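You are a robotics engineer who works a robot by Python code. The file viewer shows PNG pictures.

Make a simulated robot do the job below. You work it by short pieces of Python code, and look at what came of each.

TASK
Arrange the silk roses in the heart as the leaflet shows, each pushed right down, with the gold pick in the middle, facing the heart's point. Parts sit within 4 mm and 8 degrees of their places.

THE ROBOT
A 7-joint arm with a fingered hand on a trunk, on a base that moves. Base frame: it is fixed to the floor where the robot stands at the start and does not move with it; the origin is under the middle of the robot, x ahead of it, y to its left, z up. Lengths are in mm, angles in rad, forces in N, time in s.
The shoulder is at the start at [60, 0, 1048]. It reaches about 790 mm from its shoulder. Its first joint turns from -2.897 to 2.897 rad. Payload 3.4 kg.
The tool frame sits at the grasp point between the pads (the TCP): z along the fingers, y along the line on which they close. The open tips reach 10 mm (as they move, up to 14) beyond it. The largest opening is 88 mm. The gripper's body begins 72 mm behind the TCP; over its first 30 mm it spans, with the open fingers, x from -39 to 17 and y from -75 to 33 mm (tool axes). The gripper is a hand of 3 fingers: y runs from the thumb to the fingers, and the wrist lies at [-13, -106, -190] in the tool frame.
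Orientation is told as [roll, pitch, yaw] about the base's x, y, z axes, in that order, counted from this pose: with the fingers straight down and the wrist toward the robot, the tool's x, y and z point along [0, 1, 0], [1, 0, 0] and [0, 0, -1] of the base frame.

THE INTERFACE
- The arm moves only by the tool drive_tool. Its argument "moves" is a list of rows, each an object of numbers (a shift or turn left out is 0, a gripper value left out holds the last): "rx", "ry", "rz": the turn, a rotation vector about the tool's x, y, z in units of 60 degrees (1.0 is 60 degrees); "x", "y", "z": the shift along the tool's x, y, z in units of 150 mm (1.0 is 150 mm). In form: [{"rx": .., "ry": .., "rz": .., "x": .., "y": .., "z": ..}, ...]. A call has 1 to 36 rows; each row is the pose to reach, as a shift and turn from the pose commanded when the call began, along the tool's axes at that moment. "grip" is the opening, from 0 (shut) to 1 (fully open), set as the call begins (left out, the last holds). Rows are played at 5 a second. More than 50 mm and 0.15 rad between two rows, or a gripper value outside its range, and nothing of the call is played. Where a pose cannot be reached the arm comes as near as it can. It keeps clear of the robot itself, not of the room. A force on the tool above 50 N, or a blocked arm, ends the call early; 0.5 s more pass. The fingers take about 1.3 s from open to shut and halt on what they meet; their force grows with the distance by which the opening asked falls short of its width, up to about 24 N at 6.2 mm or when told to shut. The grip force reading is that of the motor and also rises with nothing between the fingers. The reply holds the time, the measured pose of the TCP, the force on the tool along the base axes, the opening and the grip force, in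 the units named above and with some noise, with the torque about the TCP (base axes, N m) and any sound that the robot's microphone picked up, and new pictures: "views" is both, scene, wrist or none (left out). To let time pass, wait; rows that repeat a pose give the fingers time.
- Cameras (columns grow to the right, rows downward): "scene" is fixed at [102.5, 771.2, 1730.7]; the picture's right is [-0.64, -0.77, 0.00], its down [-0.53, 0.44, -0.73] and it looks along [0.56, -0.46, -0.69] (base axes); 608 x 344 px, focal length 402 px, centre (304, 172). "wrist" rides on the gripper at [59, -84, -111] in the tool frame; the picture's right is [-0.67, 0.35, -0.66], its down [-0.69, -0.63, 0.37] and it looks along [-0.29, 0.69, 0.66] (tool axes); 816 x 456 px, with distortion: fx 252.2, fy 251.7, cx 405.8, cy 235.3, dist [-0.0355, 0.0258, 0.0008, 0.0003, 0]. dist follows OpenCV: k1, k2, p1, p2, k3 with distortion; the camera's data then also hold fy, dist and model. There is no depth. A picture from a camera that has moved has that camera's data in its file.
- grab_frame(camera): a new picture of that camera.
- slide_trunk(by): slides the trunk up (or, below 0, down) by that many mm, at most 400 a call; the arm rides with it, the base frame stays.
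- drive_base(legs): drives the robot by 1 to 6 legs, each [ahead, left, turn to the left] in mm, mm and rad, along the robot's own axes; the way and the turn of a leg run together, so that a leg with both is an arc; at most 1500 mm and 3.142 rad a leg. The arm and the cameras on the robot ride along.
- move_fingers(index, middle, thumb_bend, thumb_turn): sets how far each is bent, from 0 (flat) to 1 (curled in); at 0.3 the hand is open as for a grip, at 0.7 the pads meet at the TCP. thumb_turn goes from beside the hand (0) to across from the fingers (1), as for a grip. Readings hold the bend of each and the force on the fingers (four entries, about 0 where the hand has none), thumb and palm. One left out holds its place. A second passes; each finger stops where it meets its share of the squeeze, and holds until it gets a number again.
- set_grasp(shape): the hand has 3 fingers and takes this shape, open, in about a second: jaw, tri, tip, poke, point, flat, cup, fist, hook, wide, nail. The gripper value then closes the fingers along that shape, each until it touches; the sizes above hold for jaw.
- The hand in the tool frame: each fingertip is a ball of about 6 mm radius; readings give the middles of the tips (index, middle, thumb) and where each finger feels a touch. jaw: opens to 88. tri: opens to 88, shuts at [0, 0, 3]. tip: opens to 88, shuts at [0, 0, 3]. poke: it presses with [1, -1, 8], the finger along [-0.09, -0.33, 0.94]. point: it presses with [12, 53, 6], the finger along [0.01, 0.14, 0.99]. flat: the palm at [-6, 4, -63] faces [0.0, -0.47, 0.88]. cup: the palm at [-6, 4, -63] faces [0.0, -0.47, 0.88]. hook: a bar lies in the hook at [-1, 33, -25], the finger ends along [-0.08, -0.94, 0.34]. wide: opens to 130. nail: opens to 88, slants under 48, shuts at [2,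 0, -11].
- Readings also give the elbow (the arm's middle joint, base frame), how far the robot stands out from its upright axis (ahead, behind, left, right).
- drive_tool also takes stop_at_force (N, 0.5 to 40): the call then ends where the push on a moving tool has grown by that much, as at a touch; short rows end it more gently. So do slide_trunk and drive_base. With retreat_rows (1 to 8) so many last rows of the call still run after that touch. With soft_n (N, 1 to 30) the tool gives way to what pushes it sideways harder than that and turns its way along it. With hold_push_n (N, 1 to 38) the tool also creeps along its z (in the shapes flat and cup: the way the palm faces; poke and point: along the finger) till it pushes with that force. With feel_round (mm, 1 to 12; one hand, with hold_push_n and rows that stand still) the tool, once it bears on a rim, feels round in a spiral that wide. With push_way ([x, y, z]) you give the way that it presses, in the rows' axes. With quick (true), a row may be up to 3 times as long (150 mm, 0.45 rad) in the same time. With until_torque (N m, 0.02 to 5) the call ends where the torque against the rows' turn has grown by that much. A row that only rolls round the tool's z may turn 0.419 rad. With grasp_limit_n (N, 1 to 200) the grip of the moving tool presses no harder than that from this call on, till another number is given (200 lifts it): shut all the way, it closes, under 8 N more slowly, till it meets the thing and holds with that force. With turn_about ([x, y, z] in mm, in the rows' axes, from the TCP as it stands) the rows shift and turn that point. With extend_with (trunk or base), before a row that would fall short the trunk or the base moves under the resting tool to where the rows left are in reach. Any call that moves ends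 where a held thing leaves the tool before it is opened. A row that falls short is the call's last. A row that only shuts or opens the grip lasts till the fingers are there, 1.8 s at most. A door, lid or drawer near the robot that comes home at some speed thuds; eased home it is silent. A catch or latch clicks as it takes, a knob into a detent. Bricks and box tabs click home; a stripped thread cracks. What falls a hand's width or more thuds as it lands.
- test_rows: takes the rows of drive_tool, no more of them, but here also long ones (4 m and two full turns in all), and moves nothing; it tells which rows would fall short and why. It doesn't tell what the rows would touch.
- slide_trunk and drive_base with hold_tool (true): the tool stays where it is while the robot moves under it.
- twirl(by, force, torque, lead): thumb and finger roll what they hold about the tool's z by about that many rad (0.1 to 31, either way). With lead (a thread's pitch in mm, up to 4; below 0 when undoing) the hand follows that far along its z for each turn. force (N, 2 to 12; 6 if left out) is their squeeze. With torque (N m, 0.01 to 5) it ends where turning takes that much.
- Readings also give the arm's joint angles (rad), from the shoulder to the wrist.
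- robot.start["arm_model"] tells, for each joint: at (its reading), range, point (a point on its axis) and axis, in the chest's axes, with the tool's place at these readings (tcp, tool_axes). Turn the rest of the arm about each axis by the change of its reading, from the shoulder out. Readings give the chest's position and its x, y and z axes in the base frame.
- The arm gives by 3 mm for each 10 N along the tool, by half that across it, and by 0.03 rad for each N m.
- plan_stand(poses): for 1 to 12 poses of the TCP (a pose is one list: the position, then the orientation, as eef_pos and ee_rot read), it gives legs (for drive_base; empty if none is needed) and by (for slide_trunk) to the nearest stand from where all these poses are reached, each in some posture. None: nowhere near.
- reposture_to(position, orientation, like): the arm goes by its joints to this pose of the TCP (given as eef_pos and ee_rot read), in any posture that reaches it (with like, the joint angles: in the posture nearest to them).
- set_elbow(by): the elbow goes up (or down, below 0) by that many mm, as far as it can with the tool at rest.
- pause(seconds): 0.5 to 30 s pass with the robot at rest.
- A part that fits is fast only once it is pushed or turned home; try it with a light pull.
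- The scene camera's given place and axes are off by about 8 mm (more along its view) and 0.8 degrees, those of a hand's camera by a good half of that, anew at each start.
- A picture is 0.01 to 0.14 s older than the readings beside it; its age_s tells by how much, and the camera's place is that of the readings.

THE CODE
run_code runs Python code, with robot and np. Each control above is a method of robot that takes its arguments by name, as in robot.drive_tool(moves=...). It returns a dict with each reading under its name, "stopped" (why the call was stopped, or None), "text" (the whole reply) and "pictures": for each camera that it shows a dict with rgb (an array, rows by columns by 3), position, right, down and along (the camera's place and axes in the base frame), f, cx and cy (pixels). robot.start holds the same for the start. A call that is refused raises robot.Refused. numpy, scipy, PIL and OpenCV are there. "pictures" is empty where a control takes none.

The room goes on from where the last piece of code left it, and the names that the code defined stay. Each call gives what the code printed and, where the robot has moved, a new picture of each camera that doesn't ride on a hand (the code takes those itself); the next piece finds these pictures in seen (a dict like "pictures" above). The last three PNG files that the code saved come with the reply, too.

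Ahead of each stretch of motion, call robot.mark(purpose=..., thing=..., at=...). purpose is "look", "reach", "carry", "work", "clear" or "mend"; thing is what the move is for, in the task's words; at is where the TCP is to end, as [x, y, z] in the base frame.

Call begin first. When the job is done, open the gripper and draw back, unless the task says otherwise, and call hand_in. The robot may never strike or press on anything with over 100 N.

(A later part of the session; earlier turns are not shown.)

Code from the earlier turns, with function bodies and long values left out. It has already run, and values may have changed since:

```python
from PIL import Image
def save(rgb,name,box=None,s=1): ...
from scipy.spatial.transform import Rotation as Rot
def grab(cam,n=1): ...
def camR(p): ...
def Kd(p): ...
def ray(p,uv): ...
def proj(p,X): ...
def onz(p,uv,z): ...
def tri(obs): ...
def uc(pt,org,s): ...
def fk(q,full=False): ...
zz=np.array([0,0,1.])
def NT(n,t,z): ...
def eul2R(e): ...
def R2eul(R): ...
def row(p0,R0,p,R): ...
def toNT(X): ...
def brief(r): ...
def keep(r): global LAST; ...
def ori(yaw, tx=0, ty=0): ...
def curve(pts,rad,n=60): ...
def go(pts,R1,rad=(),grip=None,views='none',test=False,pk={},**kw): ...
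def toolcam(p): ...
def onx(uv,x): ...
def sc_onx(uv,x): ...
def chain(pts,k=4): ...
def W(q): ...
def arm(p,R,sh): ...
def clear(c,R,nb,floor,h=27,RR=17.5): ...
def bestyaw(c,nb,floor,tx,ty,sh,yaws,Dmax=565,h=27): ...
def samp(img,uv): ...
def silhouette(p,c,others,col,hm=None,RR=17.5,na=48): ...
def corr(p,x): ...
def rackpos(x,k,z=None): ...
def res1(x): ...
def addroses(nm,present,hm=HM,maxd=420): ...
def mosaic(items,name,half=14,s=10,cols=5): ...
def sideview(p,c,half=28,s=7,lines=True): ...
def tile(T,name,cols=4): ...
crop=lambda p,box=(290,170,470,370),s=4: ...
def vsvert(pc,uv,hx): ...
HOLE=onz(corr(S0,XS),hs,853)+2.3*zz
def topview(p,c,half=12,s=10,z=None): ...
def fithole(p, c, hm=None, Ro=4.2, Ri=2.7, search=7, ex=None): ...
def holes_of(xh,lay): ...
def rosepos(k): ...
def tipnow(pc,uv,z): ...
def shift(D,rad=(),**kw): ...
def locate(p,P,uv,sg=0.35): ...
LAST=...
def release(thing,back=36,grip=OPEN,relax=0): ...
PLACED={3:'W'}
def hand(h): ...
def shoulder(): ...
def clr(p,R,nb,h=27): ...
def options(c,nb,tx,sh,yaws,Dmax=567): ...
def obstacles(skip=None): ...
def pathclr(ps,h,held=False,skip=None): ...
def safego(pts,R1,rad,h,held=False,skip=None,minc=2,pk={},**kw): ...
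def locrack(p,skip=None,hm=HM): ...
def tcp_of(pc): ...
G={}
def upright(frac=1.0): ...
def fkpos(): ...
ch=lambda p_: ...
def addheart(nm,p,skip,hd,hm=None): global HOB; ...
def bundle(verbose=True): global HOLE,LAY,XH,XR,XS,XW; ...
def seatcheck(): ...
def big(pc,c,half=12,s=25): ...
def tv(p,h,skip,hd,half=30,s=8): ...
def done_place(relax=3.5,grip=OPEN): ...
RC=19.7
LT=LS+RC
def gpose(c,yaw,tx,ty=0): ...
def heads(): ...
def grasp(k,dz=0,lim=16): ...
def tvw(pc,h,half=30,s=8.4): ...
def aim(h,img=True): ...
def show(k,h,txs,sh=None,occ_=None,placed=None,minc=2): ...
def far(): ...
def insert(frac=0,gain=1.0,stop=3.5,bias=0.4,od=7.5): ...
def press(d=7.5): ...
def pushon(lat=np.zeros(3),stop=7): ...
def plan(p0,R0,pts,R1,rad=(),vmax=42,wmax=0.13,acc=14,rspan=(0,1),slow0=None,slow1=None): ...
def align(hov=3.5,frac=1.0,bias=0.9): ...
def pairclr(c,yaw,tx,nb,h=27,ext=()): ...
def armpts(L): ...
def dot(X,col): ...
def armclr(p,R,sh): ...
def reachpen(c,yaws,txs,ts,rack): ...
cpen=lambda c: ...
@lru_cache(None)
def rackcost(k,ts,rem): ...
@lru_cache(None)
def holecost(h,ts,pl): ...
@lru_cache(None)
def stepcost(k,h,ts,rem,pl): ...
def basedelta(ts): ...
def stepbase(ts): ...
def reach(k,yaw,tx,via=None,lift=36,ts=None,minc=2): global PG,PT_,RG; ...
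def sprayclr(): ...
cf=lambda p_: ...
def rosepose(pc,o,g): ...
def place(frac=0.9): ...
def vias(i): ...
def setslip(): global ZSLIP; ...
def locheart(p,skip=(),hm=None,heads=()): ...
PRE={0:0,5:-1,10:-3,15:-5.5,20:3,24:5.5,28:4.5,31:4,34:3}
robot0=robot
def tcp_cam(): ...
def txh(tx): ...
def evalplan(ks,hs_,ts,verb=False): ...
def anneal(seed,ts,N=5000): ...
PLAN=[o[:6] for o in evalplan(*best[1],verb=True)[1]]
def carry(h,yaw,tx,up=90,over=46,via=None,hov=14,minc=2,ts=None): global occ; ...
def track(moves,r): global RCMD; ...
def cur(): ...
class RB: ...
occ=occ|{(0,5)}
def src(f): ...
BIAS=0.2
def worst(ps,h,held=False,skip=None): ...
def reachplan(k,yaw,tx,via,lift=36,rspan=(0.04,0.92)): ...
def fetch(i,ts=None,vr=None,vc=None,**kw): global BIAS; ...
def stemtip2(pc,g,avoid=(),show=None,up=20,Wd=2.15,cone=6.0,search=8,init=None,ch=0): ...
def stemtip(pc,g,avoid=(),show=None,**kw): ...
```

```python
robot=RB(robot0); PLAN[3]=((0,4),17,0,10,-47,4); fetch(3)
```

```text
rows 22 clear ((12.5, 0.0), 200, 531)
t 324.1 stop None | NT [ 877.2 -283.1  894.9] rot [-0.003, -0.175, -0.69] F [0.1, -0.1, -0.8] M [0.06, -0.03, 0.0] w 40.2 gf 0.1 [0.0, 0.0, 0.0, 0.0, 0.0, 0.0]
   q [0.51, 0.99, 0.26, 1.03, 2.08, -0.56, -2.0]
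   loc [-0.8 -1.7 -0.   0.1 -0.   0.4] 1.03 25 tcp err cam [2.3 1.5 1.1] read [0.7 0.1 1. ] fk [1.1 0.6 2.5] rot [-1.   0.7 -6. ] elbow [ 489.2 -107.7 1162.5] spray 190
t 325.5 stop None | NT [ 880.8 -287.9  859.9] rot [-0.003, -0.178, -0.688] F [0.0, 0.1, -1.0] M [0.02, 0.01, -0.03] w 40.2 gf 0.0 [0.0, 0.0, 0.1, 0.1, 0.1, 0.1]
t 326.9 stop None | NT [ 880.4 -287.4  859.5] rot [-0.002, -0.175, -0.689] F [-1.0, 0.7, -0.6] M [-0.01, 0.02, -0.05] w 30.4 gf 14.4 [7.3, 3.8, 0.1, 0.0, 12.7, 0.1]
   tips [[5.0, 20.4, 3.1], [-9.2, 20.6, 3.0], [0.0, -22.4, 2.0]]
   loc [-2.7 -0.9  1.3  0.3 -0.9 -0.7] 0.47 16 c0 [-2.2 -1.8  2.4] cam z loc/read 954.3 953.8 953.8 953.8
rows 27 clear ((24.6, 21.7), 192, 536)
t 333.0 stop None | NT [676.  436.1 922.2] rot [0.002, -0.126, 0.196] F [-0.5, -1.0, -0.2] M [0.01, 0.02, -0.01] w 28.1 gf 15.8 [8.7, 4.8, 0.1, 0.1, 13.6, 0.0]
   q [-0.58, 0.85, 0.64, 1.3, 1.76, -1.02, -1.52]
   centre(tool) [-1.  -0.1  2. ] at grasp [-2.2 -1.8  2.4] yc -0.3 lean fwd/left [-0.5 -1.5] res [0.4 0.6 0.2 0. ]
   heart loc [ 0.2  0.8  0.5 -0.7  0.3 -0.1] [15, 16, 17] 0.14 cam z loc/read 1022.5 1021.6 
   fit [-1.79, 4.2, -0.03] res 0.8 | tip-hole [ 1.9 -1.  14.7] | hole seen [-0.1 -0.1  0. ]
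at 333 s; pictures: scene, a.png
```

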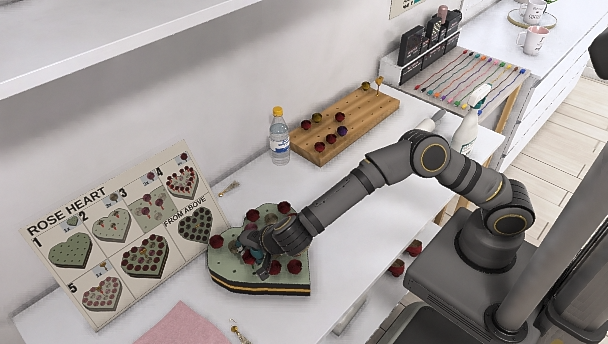

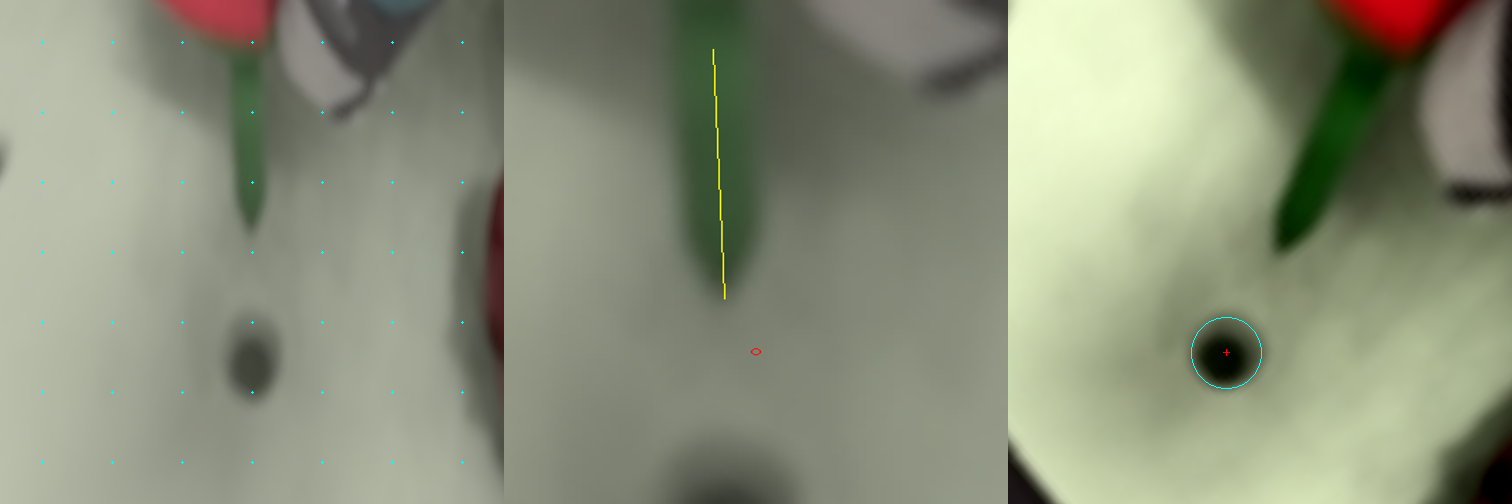

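```python
robot=RB(robot0); place()
show((2,1),15,[24,28],placed={**PLACED,17:'R'})
```

```text
clearance at seat 10.5 open 9.9 D 488
t 334.1 stop None | NT [675.2 436.7 912. ] rot [0.023, -0.135, 0.192] F [-0.2, -1.2, 0.0] M [0.02, -0.04, 0.0] w 28.1 gf 15.8 [8.8, 4.7, 0.1, 0.1, 13.4, 0.2]
   centre(tool) [-0.9 -0.   2. ] at grasp [-2.2 -1.8  2.4] yc -0.2 lean fwd/left [-0.2 -1.5] res [0.5 0.7 0.3 0. ]
   heart loc [ 0.7 -0.8  1.2  0.4  0.4 -0.1] [15, 16, 17] 0.15 cam z loc/read 1012.1 1011.8 
   fit [-0.07, -0.03, -0.01] res 0.8 | tip-hole [1.2 0.1 3.9] | hole seen None
t 336.0 stop None | NT [673.7 435.7 882.5] rot [0.023, -0.135, 0.192] F [0.4, 0.7, -0.3] M [-0.01, -0.07, -0.03] w 28.1 gf 16.2 [8.9, 5.0, 0.1, 0.1, 13.1, 0.1]
   seat: camera vs expected 7.1 (reading 4.9) [-0.4 -0.7 -0.2  0.5 -0.3  0. ] 2
   rigid tip-hole [ -0.3  -0.3 -23.8]
t 337.1 stop None | NT [674.4 435.7 875.7] rot [0.025, -0.137, 0.192] F [-0.2, -1.3, 10.5] M [-0.01, -0.04, -0.01] w 28.0 gf 15.9 [8.5, 5.6, 0.1, 0.1, 15.0, 0.1]
   touch [[3.5, 17.7, 1.8], [-8.4, 16.1, 2.4], [-0.5, -17.2, 3.0]]
   seat: camera vs expected -2.8 (reading -2.0) [ 1.4  0.   0.1  0.   0.4 -0. ] 2
tx 24 rack (2, 1) [(-30, 22.1, 566, 0.45, 200), (-20, 26.3, 558, 0.23, 200), (-10, 30.8, 556, 0.07, 200), (0, 32.6, 561, 0.22, 200)]
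tx 24 hole 15 [(0, 6.6, 559, 0.88), (10, 9.6, 537, 0.66), (20, 13.3, 521, 0.47), (30, 17.5, 510, 0.29), (40, 12.5, 506, 0.14), (50, 6.2, 510, 0.18)]
tx 28 rack (2, 1) [(-30, 23.0, 559, 0.43, 200), (-20, 26.9, 550, 0.23, 200), (-10, 27.0, 548, 0.08, 200), (0, 25.1, 553, 0.2, 200), (10, 31.4, 566, 0.41, 200)]
tx 28 hole 15 [(0, 8.4, 555, 0.89), (10, 11.0, 532, 0.69), (20, 14.3, 514, 0.51), (30, 18.2, 502, 0.36), (40, 12.2, 498, 0.26), (50, 5.6, 502, 0.27)]
at 337 s; pictures: scene, a.png, b.png
```

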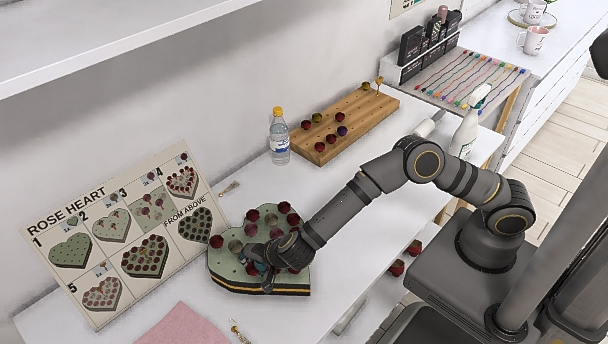

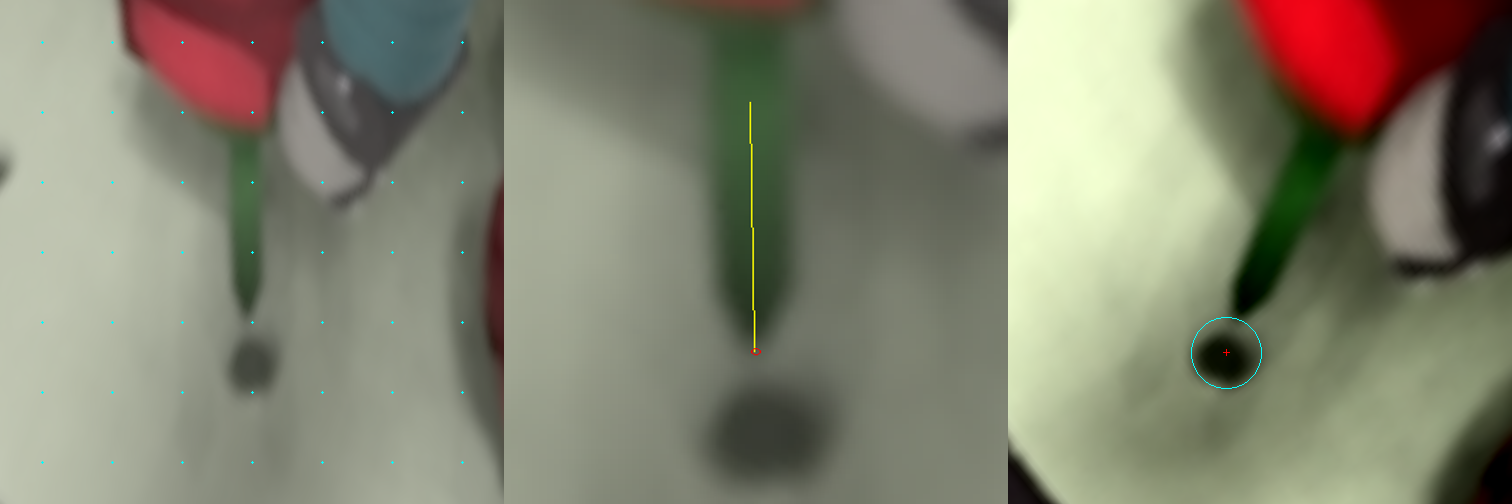

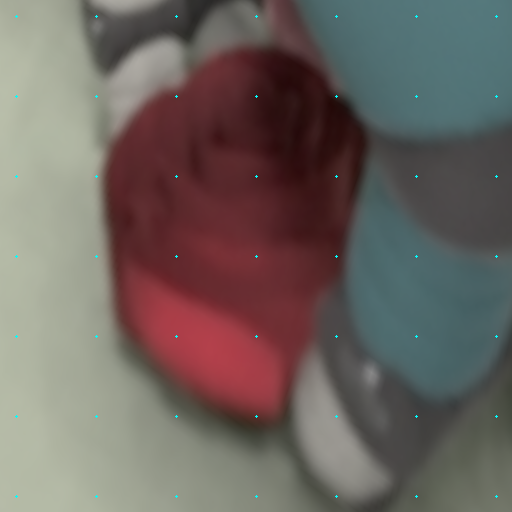

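```python
robot=RB(robot0); done_place(relax=4.2,grip=0.43)
PLAN[4]=((2,1),15,0,24,-22,14)
vr=NT(840,-20,965); ps=reachplan((2,1),-22,24,vr); c=pathclr(ps[:-1],27); print(c); assert c[0][0]>10
fetch(4,vr=vr,vc=NT(820,-10,990))
```

```text
t 338.9 stop None | NT [668.9 435.7 910.1] rot [0.023, -0.132, 0.191] F [0.6, -0.5, -0.9] M [0.01, -0.01, 0.0] w 38.1 gf 0.1 [0.0, 0.0, 0.0, 0.1, 0.0, 0.0]
   after [ 0.8  0.7  0.1 -0.4  0.5 -0. ] 2 0.08
((18.2, 0.0), 291, 544)
rows 20 clear ((18.2, 0.0), 291, 544)
t 343.4 stop None | NT [ 985.5 -103.5  891.8] rot [0.0, -0.418, -0.258] F [0.0, -0.8, 0.4] M [-0.01, 0.03, 0.0] w 40.7 gf 0.0 [0.1, 0.0, 0.0, 0.1, 0.0, 0.1]
   q [0.21, 1.13, 0.23, 0.91, 1.59, -0.34, -1.65]
   loc [-0.1  0.3  0.1 -0.6  0.1 -0.2] 0.45 14 tcp err cam [-0.6 -2.  -1.7] read [-1.  -2.1 -0.8] fk [-1.4 -2.4 -1.4] rot [ 2.   2.3 -1.5] elbow [ 525.5  -44.6 1127.6] spray 274
t 344.7 stop None | NT [ 999.5 -106.7  862.2] rot [0.002, -0.418, -0.258] F [0.1, -0.3, -0.3] M [-0.04, 0.01, -0.02] w 40.7 gf 0.1 [0.0, 0.0, 0.0, 0.0, 0.0, 0.1]
t 346.3 stop None | NT [ 998.8 -107.1  862.5] rot [0.002, -0.418, -0.256] F [-0.2, -0.2, 1.2] M [-0.02, -0.06, 0.0] w 28.9 gf 12.8 [6.9, 3.6, 0.0, 0.1, 10.6, 0.0]
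   tips [[4.7, 21.8, 3.4], [-10.0, 19.9, 2.5], [0.6, -21.1, 1.9]]
   loc [-1.3 -0.2  1.1 -0.5  0.2  0.3] 0.42 16 c0 [-1.2 -1.9  4.2] cam z loc/read 928.7 928.8 929.3 929.6
rows 25 clear ((22.5, 21.3), 284, 559)
t 352.3 stop None | NT [766.5 477.8 922.7] rot [0.001, -0.512, 0.37] F [0.3, 0.4, -0.6] M [0.0, -0.03, 0.0] w 28.1 gf 16.2 [9.8, 6.1, 0.0, 0.0, 14.3, 0.1]
   q [-0.63, 1.06, 0.55, 1.1, 1.2, -0.84, -1.31]
   centre(tool) [0.1 0.2 3. ] at grasp [-1.2 -1.9  4.2] yc -0.0 lean fwd/left [-2.  -0.3] res [0.8 1.2 0.3 0.2]
   heart loc [ 0.8  0.3  0.7 -0.1  0.3 -0.3] [15, 16] 0.11 cam z loc/read 978.6 978.0 
   fit [0.86, -1.73, -0.03] res 1.7 | tip-hole [ 1.1  1.6 14.4] | hole seen [0.1 0.  0. ]
at 352 s; pictures: scene, b.png, a.png
```

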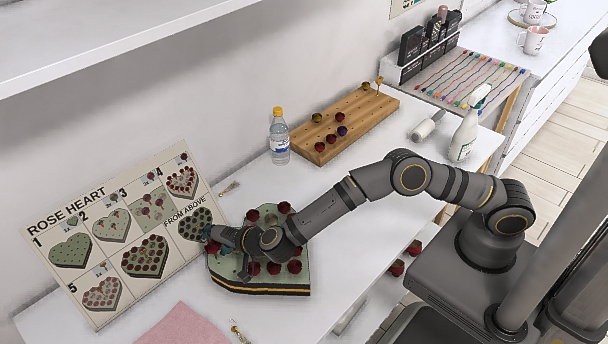

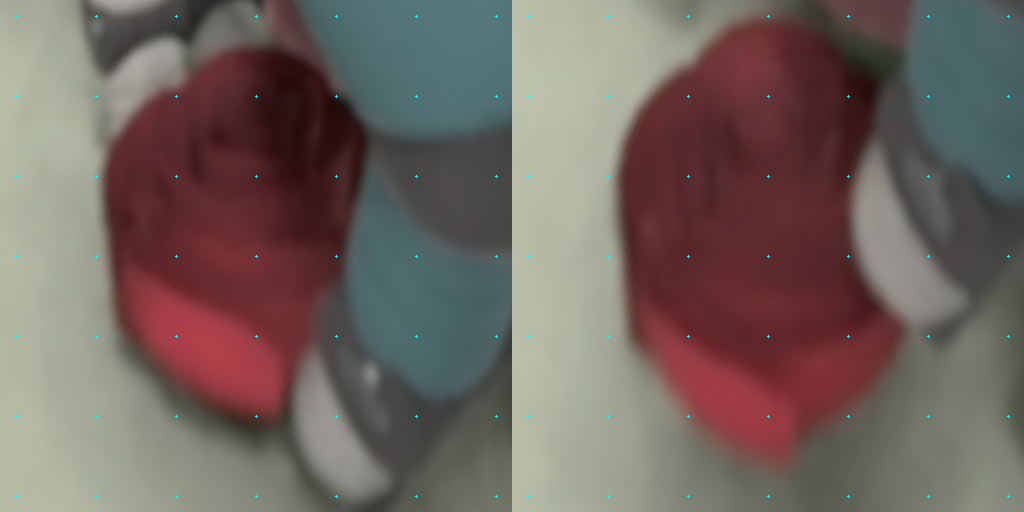

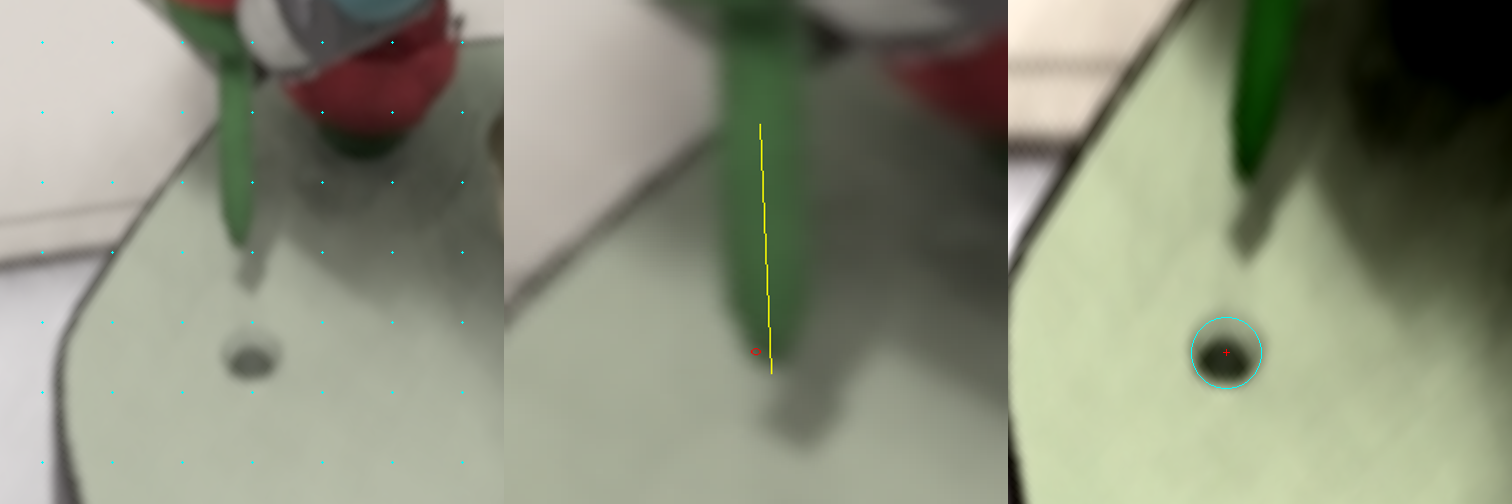

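```python
robot=RB(robot0); place(frac=0.8)
show((0,0),0,[5,10,15],placed={**PLACED,15:'R'})
```

```text
clearance at seat 11.7 open 11.3 D 520
t 353.5 stop None | NT [764.6 474.7 912.3] rot [0.003, -0.54, 0.368] F [-1.0, 0.3, 0.4] M [-0.02, 0.01, 0.0] w 28.1 gf 16.2 [10.0, 6.2, 0.0, 0.0, 14.3, 0.0]
   centre(tool) [0.4 0.2 3. ] at grasp [-1.2 -1.9  4.2] yc -0.0 lean fwd/left [-0.2 -0.6] res [0.9 1.4 0.4 0.2]
   heart loc [ 0.2 -0.   0.1  0.   0.1 -0. ] [16] 0.01 cam z loc/read 963.4 964.1 
   fit [-0.02, -0.03, -0.02] res 0.8 | tip-hole [ 0.8 -1.4  3.1] | hole seen [ 0.2 -0.2  0. ]
t 355.5 stop None | NT [763.9 475.3 883.6] rot [0.004, -0.54, 0.368] F [-1.3, -0.5, 1.0] M [0.01, 0.01, -0.02] w 27.2 gf 16.0 [8.6, 4.7, 0.0, 0.0, 13.7, 0.1]
   seat: camera vs expected 6.6 (reading 6.0) [0. 0. 0. 0. 0. 0.] 0
   rigid tip-hole [ -0.5   0.3 -24.6]
t 356.5 stop None | NT [763.8 475.2 878.1] rot [0.004, -0.549, 0.367] F [-2.2, -0.6, 11.7] M [0.04, -0.13, 0.0] w 27.2 gf 15.9 [11.8, 7.1, 0.0, 0.1, 13.6, 0.0]
   touch [[4.8, 17.9, 3.4], [-7.9, 16.5, 4.1], [-0.2, -16.1, 2.6]]
   seat: camera vs expected -0.7 (reading -0.6) [-0.3  0.3 -0.2 -0.1 -0.1  0. ] 1
tx 5 rack (0, 0) [(-70, 7.1, 552, 1.14, 200), (-60, 8.5, 533, 0.95, 200), (-50, 11.4, 516, 0.77, 200), (-40, 15.4, 502, 0.6, 200), (-30, 20.1, 491, 0.45, 200), (-20, 25.1, 484, 0.3, 200), (-10, 30.2, 482, 0.2, 200), (0, 35.3, 485, 0.22, 200), (10, 38.0, 492, 0.33, 200), (20, 33.3, 503, 0.48, 200), (30, 28.3, 517, 0.65, 200), (40, 23.2, 534, 0.82, 200), (50, 18.2, 554, 1.01, 200)]
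tx 5 hole 0 [(-10, 3.3, 491, 0.63), (0, 7.0, 480, 0.47), (10, 4.1, 472, 0.33)]
tx 10 rack (0, 0) [(-70, 7.9, 549, 1.14, 200), (-60, 9.2, 527, 0.95, 200), (-50, 12.0, 507, 0.76, 200), (-40, 15.8, 491, 0.59, 200), (-30, 20.3, 478, 0.42, 200), (-20, 25.2, 470, 0.25, 200), (-10, 30.3, 467, 0.09, 200), (0, 35.3, 470, 0.11, 200), (10, 37.9, 477, 0.27, 200), (20, 33.2, 490, 0.44, 200), (30, 28.0, 506, 0.62, 200), (40, 22.5, 526, 0.8, 200), (50, 17.1, 548, 1.0, 200)]
tx 10 hole 0 [(0, 5.6, 466, 0.45), (10, 2.5, 458, 0.28), (60, 2.2, 490, 0.59)]
tx 15 rack (0, 0) [(-70, 8.9, 547, 1.16, 200), (-60, 10.1, 522, 0.96, 200), (-50, 12.7, 500, 0.78, 200), (-40, 16.3, 481, 0.6, 200), (-30, 20.7, 466, 0.43, 200), (-20, 25.4, 457, 0.27, 200), (-10, 30.4, 453, 0.14, 200), (0, 35.3, 456, 0.15, 200), (10, 37.9, 464, 0.29, 200), (20, 33.0, 478, 0.45, 200), (30, 27.6, 497, 0.62, 200), (40, 21.9, 519, 0.81, 200), (50, 15.9, 543, 1.0, 200)]
tx 15 hole 0 [(0, 4.0, 455, 0.46)]
at 356 s; pictures: scene, a.png, b.png
```

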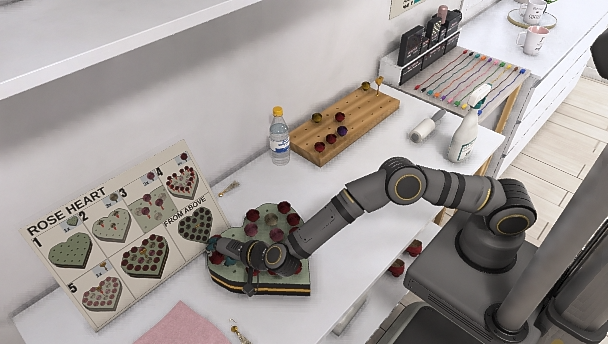

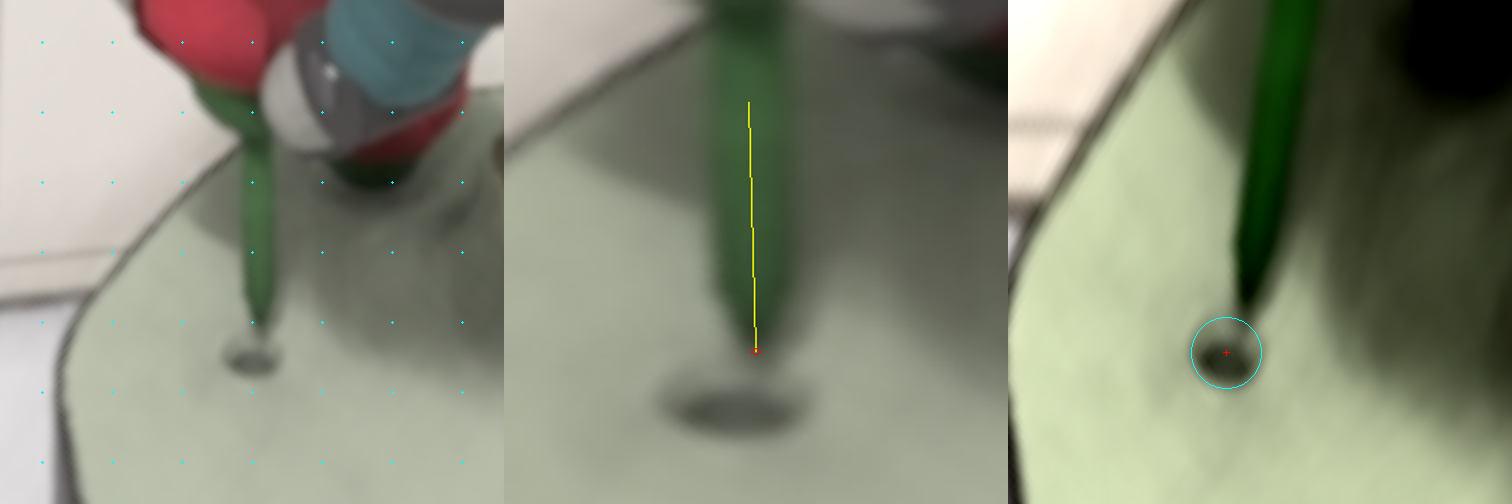

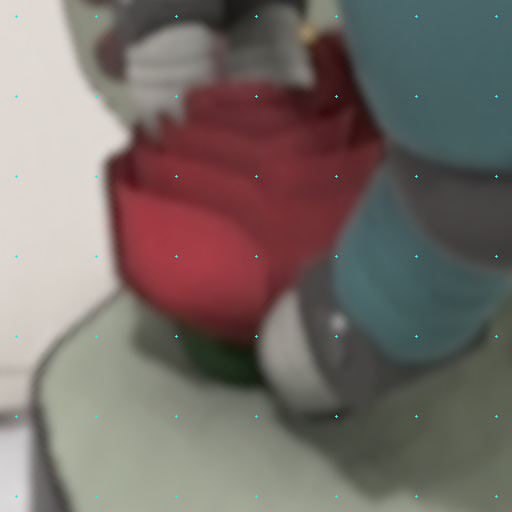

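```python
robot=RB(robot0); done_place(relax=4.0,grip=0.43)
PLAN[5]=((0,0),0,0,10,-33,1)
vr=NT(790,130,965); ps=reachplan((0,0),-33,10,vr); c=pathclr(ps[:-1],27); print(c); assert c[0][0]>9
fetch(5,vr=vr,vc=NT(820,90,980))
```

```text
t 358.0 stop None | NT [746.1 469.8 906.1] rot [0.012, -0.546, 0.362] F [0.2, 0.2, 0.2] M [0.06, -0.02, 0.0] w 38.3 gf 0.0 [0.0, 0.1, 0.0, 0.1, 0.0, 0.0]
   after [ 0.3 -0.1  0.2  0.1  0.2 -0.1] 1 0.02
((19.0, 0.0), 342, 501)
rows 17 clear ((19.0, 0.0), 342, 501)
t 362.7 stop None | NT [875.2 -42.9 893.8] rot [-0.002, -0.174, -0.456] F [0.6, -0.4, 0.1] M [0.01, -0.01, -0.01] w 40.6 gf 0.0 [0.0, 0.0, 0.0, 0.0, 0.0, 0.0]
   q [0.23, 0.79, 0.39, 1.44, 1.73, -0.66, -1.53]
   loc [-0.2 -0.6 -0.4  0.7 -0.2  0. ] 0.25 13 tcp err cam [ 0.4  1.5 -1.6] read [-0.4  1.1 -0.1] fk [-0.4  0.6 -3.3] rot [-1.8 -1.   3.2] elbow [ 482.6  -35.5 1208.3] spray 311
t 364.0 stop None | NT [879.7 -47.  861.9] rot [-0.002, -0.175, -0.455] F [-0.5, -0.1, 0.1] M [0.0, -0.01, -0.01] w 40.6 gf 0.1 [0.0, 0.0, 0.1, 0.0, 0.0, 0.1]
t 365.2 stop None | NT [879.3 -46.8 861.8] rot [-0.003, -0.175, -0.454] F [-1.2, -0.3, 0.0] M [0.05, 0.0, 0.02] w 30.6 gf 11.7 [4.7, 2.5, 0.0, 0.0, 8.7, 0.1]
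   tips [[5.7, 20.4, 2.9], [-10.3, 19.1, 2.9], [0.4, -21.7, 2.1]]
   loc [-1.2 -1.2 -0.4  0.8 -0.5 -0.1] 0.15 9 c0 [-0.9 -1.9  4.1] cam z loc/read 955.9 955.8 956.2 956.1
rows 17 clear ((19.8, 0.0), 335, 480)
t 369.7 stop None | NT [803.6 267.7 923.3] rot [0.003, -0.127, 0.141] F [-0.4, -0.1, -0.6] M [0.0, 0.02, -0.01] w 28.2 gf 16.1 [9.2, 4.0, 0.1, 0.0, 13.4, 0.0]
   q [-0.11, 0.77, 0.66, 1.46, 1.75, -0.74, -1.71]
   (second fit)
   centre(tool) [ 0.4 -0.1  2.9] at grasp [-0.9 -1.9  4.1] yc -0.4 lean fwd/left [-1.7 -0.6] res [0.9 1.3 0.5 0.1]
   heart loc [-1.9 -0.8 -0.1  0.  -0.4  0.4] [0, 5, 11] 0.12 cam z loc/read 1023.2 1022.7 
   fit [-1.94, 3.43, -0.03] res 3.8 | tip-hole [-0.9  0.4 14.4] | hole seen [0.1 0.1 0. ]
at 370 s; pictures: scene, b.png, a.png
```

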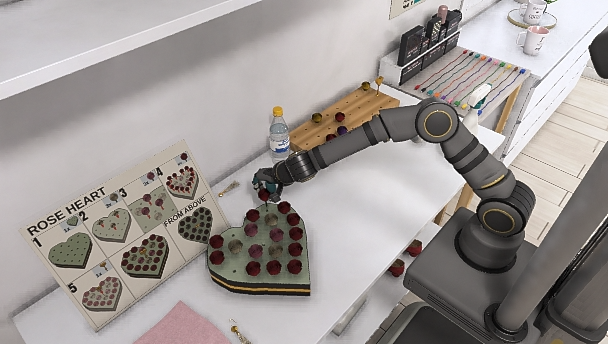

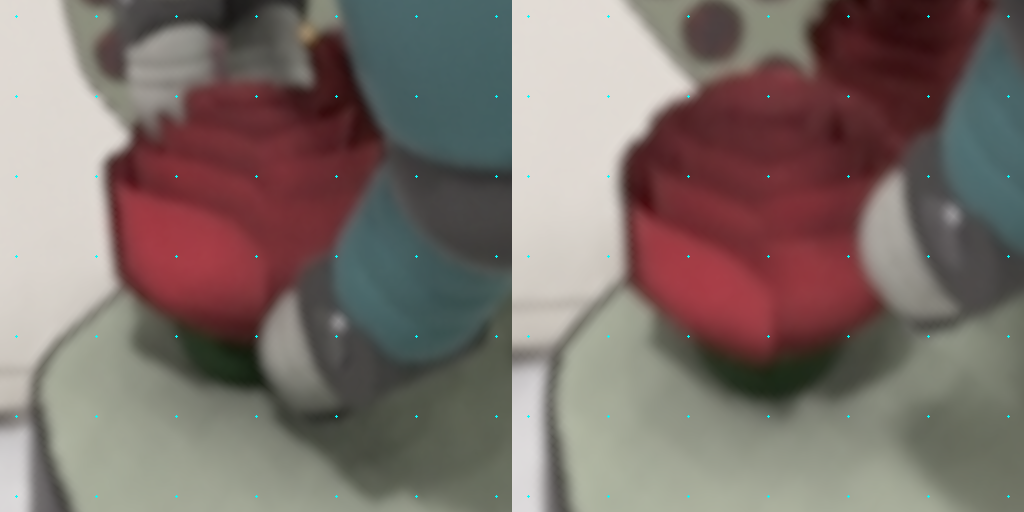

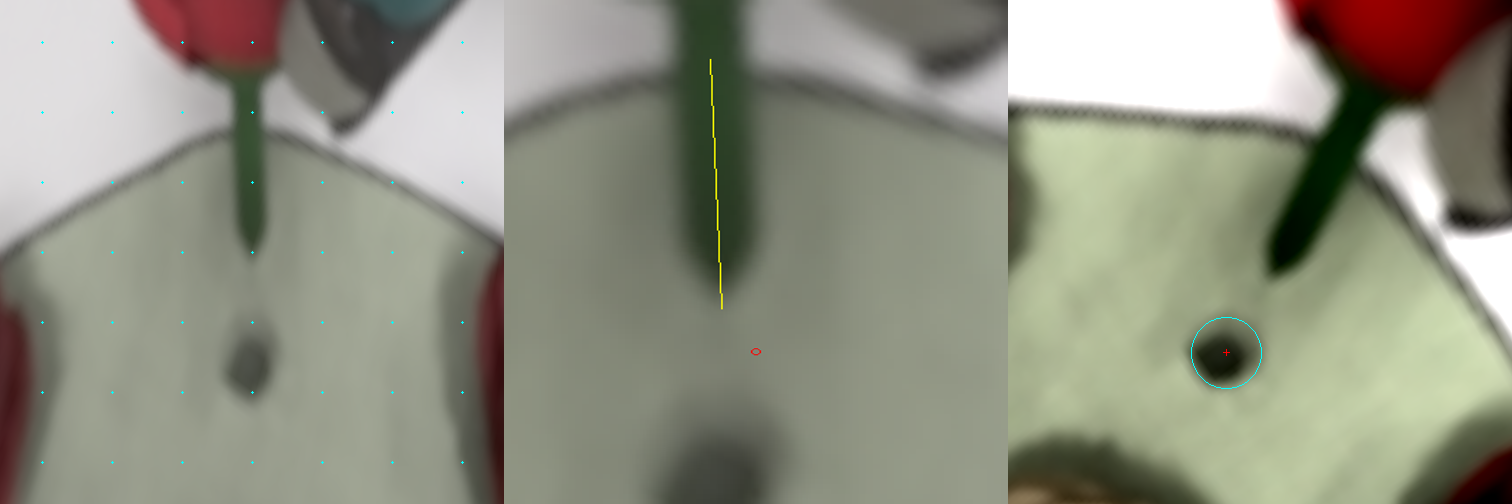

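```python
robot=RB(robot0); place(frac=0.7)
show((0,1),16,[5,10,15],placed={**PLACED,0:'R'})
show((1,3),5,[5,10,15],placed={**PLACED,0:'R',16:'R'})
```

```text
clearance at seat 7.9 open 6.5 D 466
t 371.1 stop None | NT [804.1 267.  913.5] rot [0.008, -0.144, 0.142] F [0.5, -0.3, -0.3] M [0.01, -0.04, 0.0] w 28.2 gf 15.8 [9.3, 4.0, 0.0, 0.0, 13.4, 0.0]
   centre(tool) [ 0.5 -0.   2.9] at grasp [-0.9 -1.9  4.1] yc -0.4 lean fwd/left [ 0.5 -1.4] res [1.  1.4 0.5 0.1]
   heart loc [-0.6 -2.1  0.3  0.4 -0.2  0.2] [5, 11] 0.06 cam z loc/read 1010.0 1011.5 
   fit [-0.04, 1.6, -0.02] res 0.8 | tip-hole [ 1.6 -1.   3. ] | hole seen [0.2 0.3 0. ]
t 372.9 stop None | NT [803.4 267.6 885.6] rot [0.012, -0.137, 0.139] F [-0.7, -0.1, 0.2] M [-0.06, 0.0, 0.01] w 28.2 gf 16.3 [9.6, 3.7, 0.0, 0.0, 13.4, 0.0]
   seat: camera vs expected 8.0 (reading 7.8) [0. 0. 0. 0. 0. 0.] 0
   rigid tip-hole [ -0.4  -0.4 -23.6]
t 374.0 stop None | NT [802.7 267.8 875.6] rot [0.014, -0.145, 0.138] F [-0.5, -1.3, 11.4] M [0.03, -0.05, -0.01] w 28.6 gf 15.8 [9.6, 4.3, 0.0, 0.0, 15.0, 0.0]
   touch [[4.7, 17.9, 2.1], [-7.9, 16.2, 1.8], [-0.5, -16.9, 2.9]]
   seat: camera vs expected -2.1 (reading -2.9) [ 0.  -0.7  0.2  0.1  0.1  0.2] 1
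tx 5 rack (0, 1) [(-70, 7.1, 548, 1.05, 200), (-60, 8.5, 530, 0.86, 200), (-50, 11.4, 514, 0.69, 200), (-40, 15.4, 502, 0.53, 200), (-30, 20.1, 494, 0.38, 200), (-20, 25.1, 489, 0.25, 200), (-10, 30.2, 490, 0.21, 200), (0, 35.3, 495, 0.29, 200), (10, 38.0, 504, 0.43, 200), (20, 33.3, 517, 0.59, 200), (30, 28.3, 533, 0.76, 200), (40, 23.2, 552, 0.95, 197)]
tx 5 hole 16 [(60, 3.0, 524, 0.44), (70, 7.1, 535, 0.57), (80, 11.8, 549, 0.74)]
tx 10 rack (0, 1) [(-70, 7.9, 543, 1.04, 200), (-60, 9.2, 522, 0.85, 200), (-50, 12.0, 504, 0.67, 200), (-40, 15.8, 490, 0.5, 200), (-30, 20.3, 480, 0.32, 200), (-20, 25.2, 474, 0.16, 200), (-10, 30.3, 475, 0.07, 200), (0, 35.3, 480, 0.21, 200), (10, 37.9, 491, 0.37, 200), (20, 33.2, 505, 0.55, 200), (30, 28.0, 524, 0.73, 197), (40, 22.5, 545, 0.93, 188)]
tx 10 hole 16 [(70, 6.0, 521, 0.49), (80, 11.2, 537, 0.68), (90, 11.5, 556, 0.88)]
tx 15 rack (0, 1) [(-70, 8.9, 540, 1.06, 200), (-60, 10.1, 516, 0.86, 200), (-50, 12.7, 496, 0.68, 200), (-40, 16.3, 479, 0.51, 200), (-30, 20.7, 467, 0.34, 200), (-20, 25.4, 461, 0.18, 200), (-10, 30.4, 461, 0.1, 200), (0, 35.3, 467, 0.21, 200), (10, 37.9, 478, 0.38, 200), (20, 33.0, 495, 0.55, 199), (30, 27.6, 515, 0.73, 187), (40, 21.9, 539, 0.92, 177), (50, 15.9, 564, 1.15, 170)]
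tx 15 hole 16 [(70, 4.9, 509, 0.45), (80, 9.3, 527, 0.65), (90, 9.4, 548, 0.85)]
tx 5 rack (1, 3) []
tx 5 hole 5 [(0, 7.7, 557, 0.8), (10, 8.6, 546, 0.63), (20, 4.2, 539, 0.5)]
tx 10 rack (1, 3) [(-30, 27.9, 563, 0.46, 200), (-20, 30.9, 563, 0.42, 200)]
tx 10 hole 5 [(0, 6.3, 546, 0.72), (10, 7.5, 533, 0.54), (20, 2.7, 524, 0.38)]
tx 15 rack (1, 3) [(-40, 24.1, 556, 0.46, 200), (-30, 25.9, 550, 0.29, 200), (-20, 29.3, 549, 0.22, 200), (-10, 33.9, 554, 0.31, 181), (0, 39.2, 565, 0.5, 163)]
tx 15 hole 5 [(0, 4.7, 536, 0.69), (10, 6.5, 521, 0.49)]
at 374 s; pictures: scene, a.png, b.png
```

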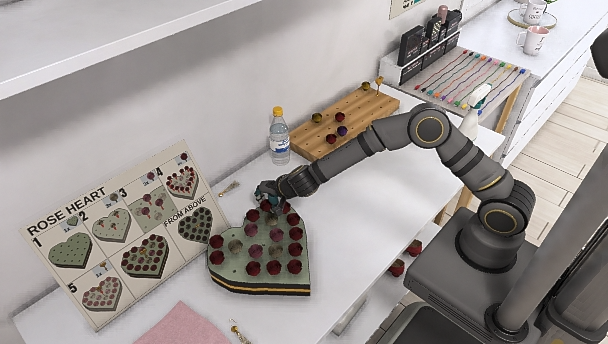

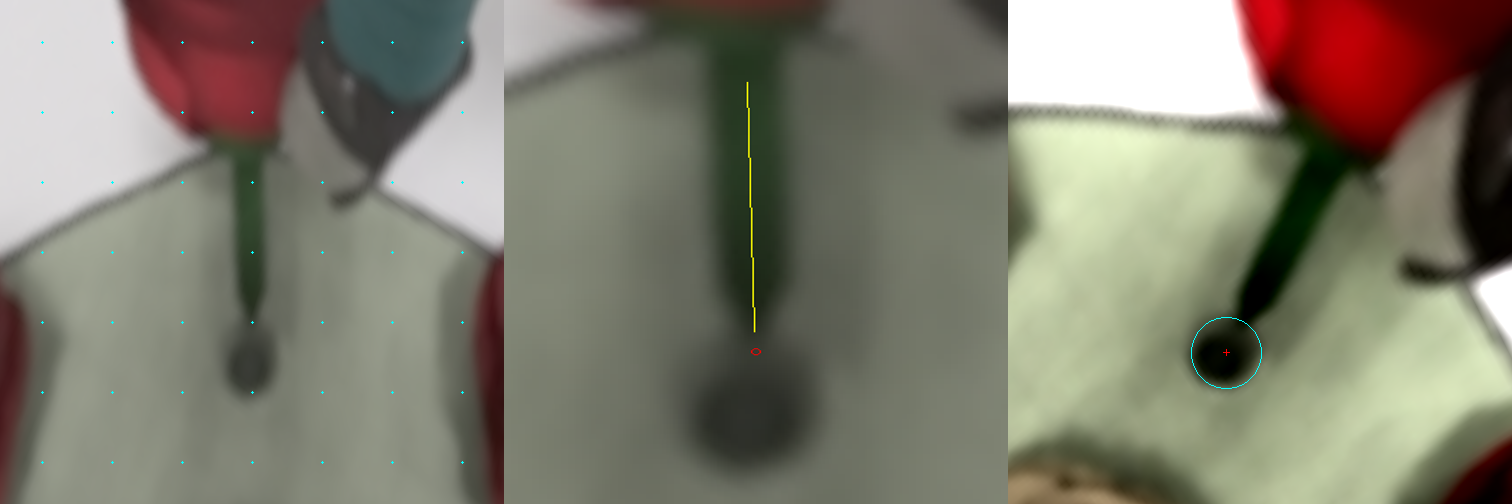

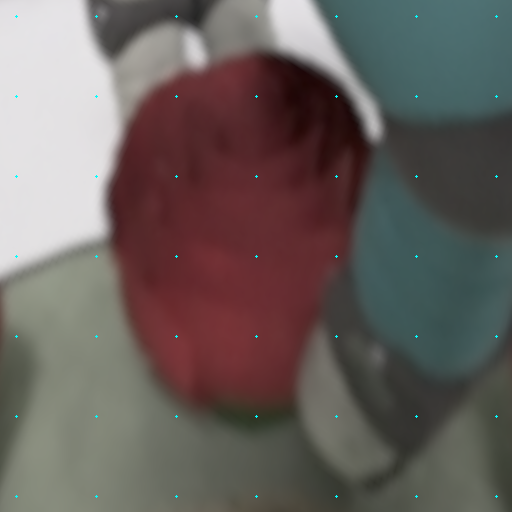

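```python
robot=RB(robot0); done_place(relax=4.3,grip=0.43)
PLAN[6]=((0,1),16,0,10,18,76)
vr=NT(825,70,962); ps=reachplan((0,1),18,10,vr); c=pathclr(ps[:-1],27); print(c); assert c[0][0]>9
fetch(6,vr=vr,vc=NT(790,150,985))
```

```text
t 375.7 stop None | NT [797.3 267.6 910.7] rot [0.013, -0.14, 0.14] F [0.6, 0.0, -0.6] M [-0.01, 0.04, -0.01] w 38.5 gf 0.1 [0.0, 0.0, 0.0, 0.0, 0.0, 0.1]
   after [-0.8 -0.7  0.1  0.3 -0.3  0.1] 2 0.07
((16.6, 0.0), 213, 496)
rows 14 clear ((16.6, 0.0), 213, 496)
14 rows would fall short: row 12, 13, 14 (row 12: joint 7 at its end (1 is at the shoulder); short by 31.0 mm and 0.017 rad; another posture of the arm reaches the last pose; with extend_with the robot looks for a place from which the rows are in reach)
fingertips at the last pose, as now bent (base frame): [[902.0, 18.0, 895.0], [908.0, 4.0, 895.0], [859.0, -9.0, 887.0]]
Traceback (most recent call last):
  File "code123", line 4, in <module>
    fetch(6,vr=vr,vc=NT(790,150,985))
    ~~~~~^^^^^^^^^^^^^^^^^^^^^^^^^^^^
  File "code111", line 4, in fetch
    reach(k,yr,tx,via=vr,ts=ts); grasp(k); setslip()
    ~~~~~^^^^^^^^^^^^^^^^^^^^^^
  File "code81", line 15, in reach
    r=safego(pts+[b+(p-ph)*[.05,.05,0],ph],RG,rad+[(90,30)],27,pk=dict(rspan=(0.04,0.92)),grip=OPEN,minc=minc)
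  File "code42", line 25, in safego
    r=go(pts,R1,rad,pk=pk,**kw); assert isinstance(r,dict),'reach'
                                        ~~~~~~~~~~^^^^^^^^
AssertionError: reach
at 376 s; pictures: scene, b.png
```

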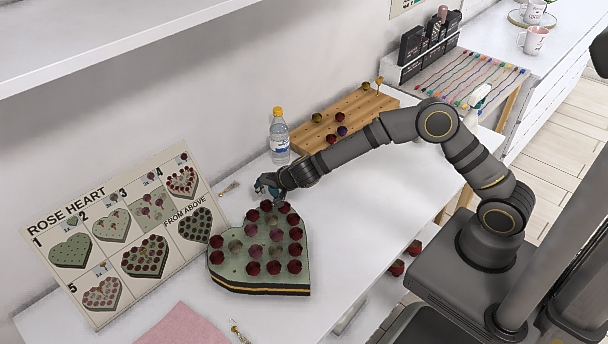

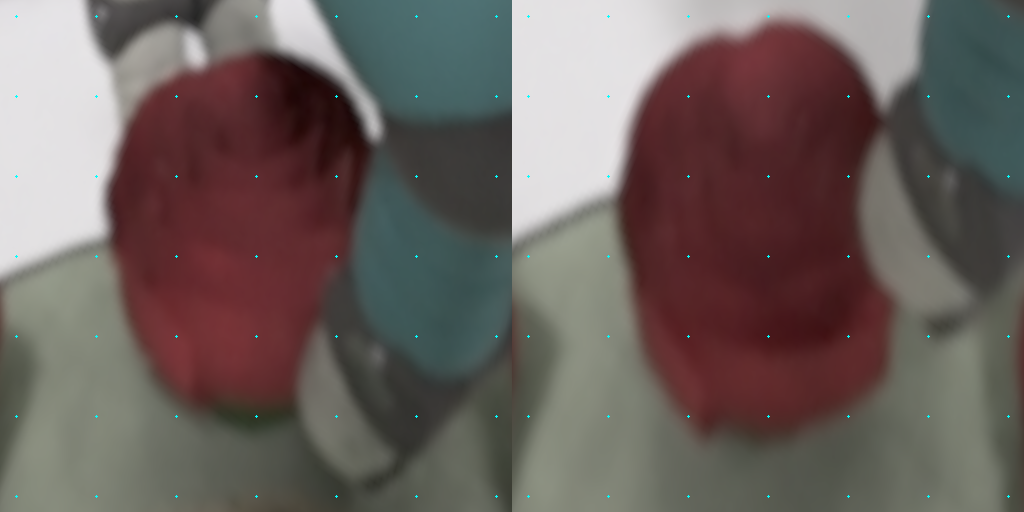

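```python
def seqtest(k,h,tx,yr,yh,vr,vc,txh=None):
    p0,R0=cur(); ps=reachplan(k,yr,tx,vr); PG_,RG_=ps[-1]
    Rt=ori(yh,tx+PRE[tx] if txh is None else txh); pt=HOLE[h]+(14+LT)*zz-Rt@np.array([-0.5,-0.7,3])
    pc_=plan(PG_,RG_,[PG_+90*zz,vc,pt+46*zz,pt],Rt,[(44,70),120,(70,32)],rspan=(52,-20),slow0=(44,11))
    al=ps[1:][::-1][::2][::-1]+pc_[3:]+[(pt-47*zz,Rt)]
    while len(al)>36: al=al[::-1][::2][::-1]
    return len(al),robot.test_rows(moves=[row(p0,R0,p,R) for p,R in al])['text'].split('\n')[0][:170]
for tx in (10,15):
    for yr in (-40,-25,10,25):
        print(tx,yr,seqtest((0,1),16,tx,yr,76,NT(825,70,962),NT(790,150,985)))
```

```text
10 -40 (30, 'would fall short: row 25, 26, 27, 28, 29, 30 (row 25: joint 7 at its end (1 is at the shoulder); short by 40.0 mm and 0.122 rad; another posture of the arm reaches the la')
10 -25 (30, 'would fall short: row 24, 25, 26, 27, 28, 29, 30 (row 24: joint 7 at its end (1 is at the shoulder); short by 19.0 mm and 0.052 rad; another posture of the arm reaches th')
10 10 (29, 'would fall short: row 20, 21, 22, 23, 24, 25, 26, 27, 28, 29 (row 20: joint 7 at its end (1 is at the shoulder); short by 4.0 mm and 0.017 rad; another posture of the arm')
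10 25 (29, 'would fall short: row 6, 7, 8, 9, 10, 11, 12, 13, 14, 15, 16, 17, 18, 19, 20, 21, 22, 23, 24, 25, 26, 27, 28, 29 (row 6: joint 7 at its end (1 is at the shoulder); short ')
15 -40 (30, 'would fall short: row 25, 26, 27, 28, 29, 30 (row 25: joint 7 at its end (1 is at the shoulder); short by 22.0 mm and 0.07 rad; another posture of the arm reaches the las')
15 -25 (29, 'every row is in reach')
15 10 (29, 'would fall short: row 21, 22, 23, 24, 25, 26, 27, 28, 29 (row 21: joint 7 at its end (1 is at the shoulder); short by 30.0 mm and 0.07 rad; another posture of the arm rea')
15 25 (29, 'would fall short: row 6, 7, 8, 9, 10, 11, 12, 13, 14, 15, 16, 17, 18, 19, 20, 21, 22, 23, 24, 25, 26, 27, 28, 29 (row 6: joint 7 at its end (1 is at the shoulder); short ')
at 376 s; pictures: scene
```

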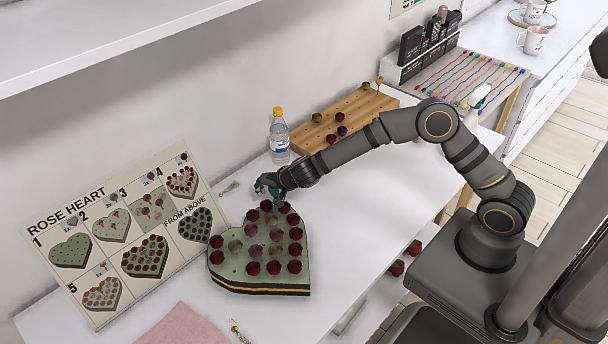

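```python
plan0=plan
BUMP=[0]
def plan(p0,R0,pts,R1,rad=(),**kw):
    ps=plan0(p0,R0,pts,R1,rad,**kw); b=BUMP[0]
    if not b: return ps
    ang=np.linalg.norm(Rot.from_matrix(R0.T@R1).as_rotvec())
    if ang<0.5: return ps
    Rb=ori(0,0).T@ori(0,1); ax=Rot.from_matrix(Rb).as_rotvec()
    out=[]
    for p,R in ps:
        u=np.linalg.norm(Rot.from_matrix(R0.T@R).as_rotvec())/ang
        out.append((p,R@Rot.from_rotvec(ax*b*np.sin(np.pi*min(u,1)**BUMPX[0])).as_matrix()))
    return out
BUMPX=[1.0]
def seqtest(k,h,tx,yr,yh,vr,vc,txh=None,b=0):
    p0,R0=cur(); BUMP[0]=0; ps=reachplan(k,yr,tx,vr); PG_,RG_=ps[-1]
    Rt=ori(yh,tx+PRE[tx] if txh is None else txh); pt=HOLE[h]+(14+LT)*zz-Rt@np.array([-0.5,-0.7,3])
    BUMP[0]=b; pc_=plan(PG_,RG_,[PG_+90*zz,vc,pt+46*zz,pt],Rt,[(44,70),120,(70,32)],rspan=(52,-20),slow0=(44,11),wmax=0.12); BUMP[0]=0
    al=ps[1:][::-1][::3][::-1]+pc_[3:]+[(pt-47*zz,Rt)]
    while len(al)>36: al=al[::-1][::2][::-1]
    w=max(np.linalg.norm(Rot.from_matrix(a[1].T@b_[1]).as_rotvec()) for a,b_ in zip(pc_[:-1],pc_[1:]))
    return len(al),round(w,3),robot.test_rows(moves=[row(p0,R0,p,R) for p,R in al])['text'].split('\n')[0][:120]
for tx,b in ((10,10),(10,16),(10,22),(15,8),(15,15)):
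    for yr in (-35,-25):
        print(tx,b,yr,seqtest((0,1),16,tx,yr,76,NT(825,70,962),NT(790,150,985),b=b))
show(None,16,[20,24])
```

```text
10 10 -35 (28, np.float64(0.123), 'every row is in reach')
10 10 -25 (27, np.float64(0.123), 'every row is in reach')
10 16 -35 (28, np.float64(0.129), 'every row is in reach')
10 16 -25 (27, np.float64(0.128), 'every row is in reach')
10 22 -35 (28, np.float64(0.136), 'every row is in reach')
10 22 -25 (27, np.float64(0.137), 'every row is in reach')
15 8 -35 (28, np.float64(0.122), 'every row is in reach')
15 8 -25 (27, np.float64(0.122), 'every row is in reach')
15 15 -35 (28, np.float64(0.128), 'every row is in reach')
15 15 -25 (27, np.float64(0.128), 'every row is in reach')
tx 20 hole 16 [(-10, 3.6, 553, 1.08), (0, 2.7, 528, 0.86), (70, 3.8, 498, 0.46), (80, 7.1, 517, 0.65), (90, 7.2, 541, 0.85), (100, 9.6, 567, 1.08)]
tx 24 hole 16 [(-10, 5.5, 550, 1.09), (0, 4.8, 524, 0.89), (70, 3.2, 490, 0.5), (80, 5.1, 511, 0.67), (90, 5.2, 536, 0.86), (100, 7.9, 564, 1.08)]
at 376 s; pictures: scene
```

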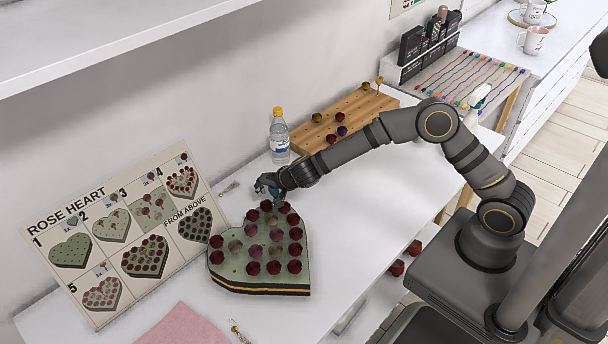

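```python
sh=shoulder()
for tx in (27,29.5,31.5):
    print(tx,[o[:4] for o in options(HOLE[16]+RC*zz,heads(),tx,sh,range(-12,7,2))])
print([o for o in options(rosepos((0,1)),[rosepos(j) for j in occ if j!=(0,1)],24,sh,range(-50,1,10))])
for yr in (-35,-25,-15): print(yr,seqtest((0,1),16,24,yr,-4,NT(825,70,962),NT(790,150,985)))
```

```text
27 [(-12, 7.3, 555, 1.15), (-10, 7.1, 549, 1.11), (-8, 6.8, 543, 1.07), (-6, 6.7, 537, 1.03), (-4, 6.6, 532, 0.99), (-2, 6.5, 526, 0.95), (0, 5.2, 521, 0.91), (2, 3.9, 515, 0.88), (4, 2.6, 510, 0.84), (6, 1.3, 506, 0.81)]
29.5 [(-12, 8.7, 554, 1.17), (-10, 8.5, 548, 1.13), (-8, 8.3, 542, 1.09), (-6, 8.1, 536, 1.05), (-4, 7.6, 530, 1.01), (-2, 6.3, 524, 0.97), (0, 5.0, 519, 0.94), (2, 3.6, 513, 0.9), (4, 2.3, 508, 0.87), (6, 1.0, 503, 0.83)]
31.5 [(-12, 9.9, 553, 1.19), (-10, 9.6, 547, 1.14), (-8, 9.5, 541, 1.1), (-6, 8.9, 535, 1.07), (-4, 7.5, 529, 1.03), (-2, 6.2, 523, 0.99), (0, 4.8, 517, 0.96), (2, 3.5, 512, 0.93), (4, 2.1, 506, 0.89), (6, 0.8, 501, 0.86)]
[(-50, 15.2, 482, 0.76, 200), (-40, 18.3, 462, 0.62, 200), (-30, 22.1, 447, 0.49, 200), (-20, 26.3, 439, 0.4, 200), (-10, 30.8, 439, 0.37, 200), (0, 35.3, 446, 0.41, 200)]
-35 (26, np.float64(0.045), 'every row is in reach')
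-25 (26, np.float64(0.031), 'every row is in reach')
-15 (26, np.float64(0.018), 'every row is in reach')
at 376 s; pictures: scene
```

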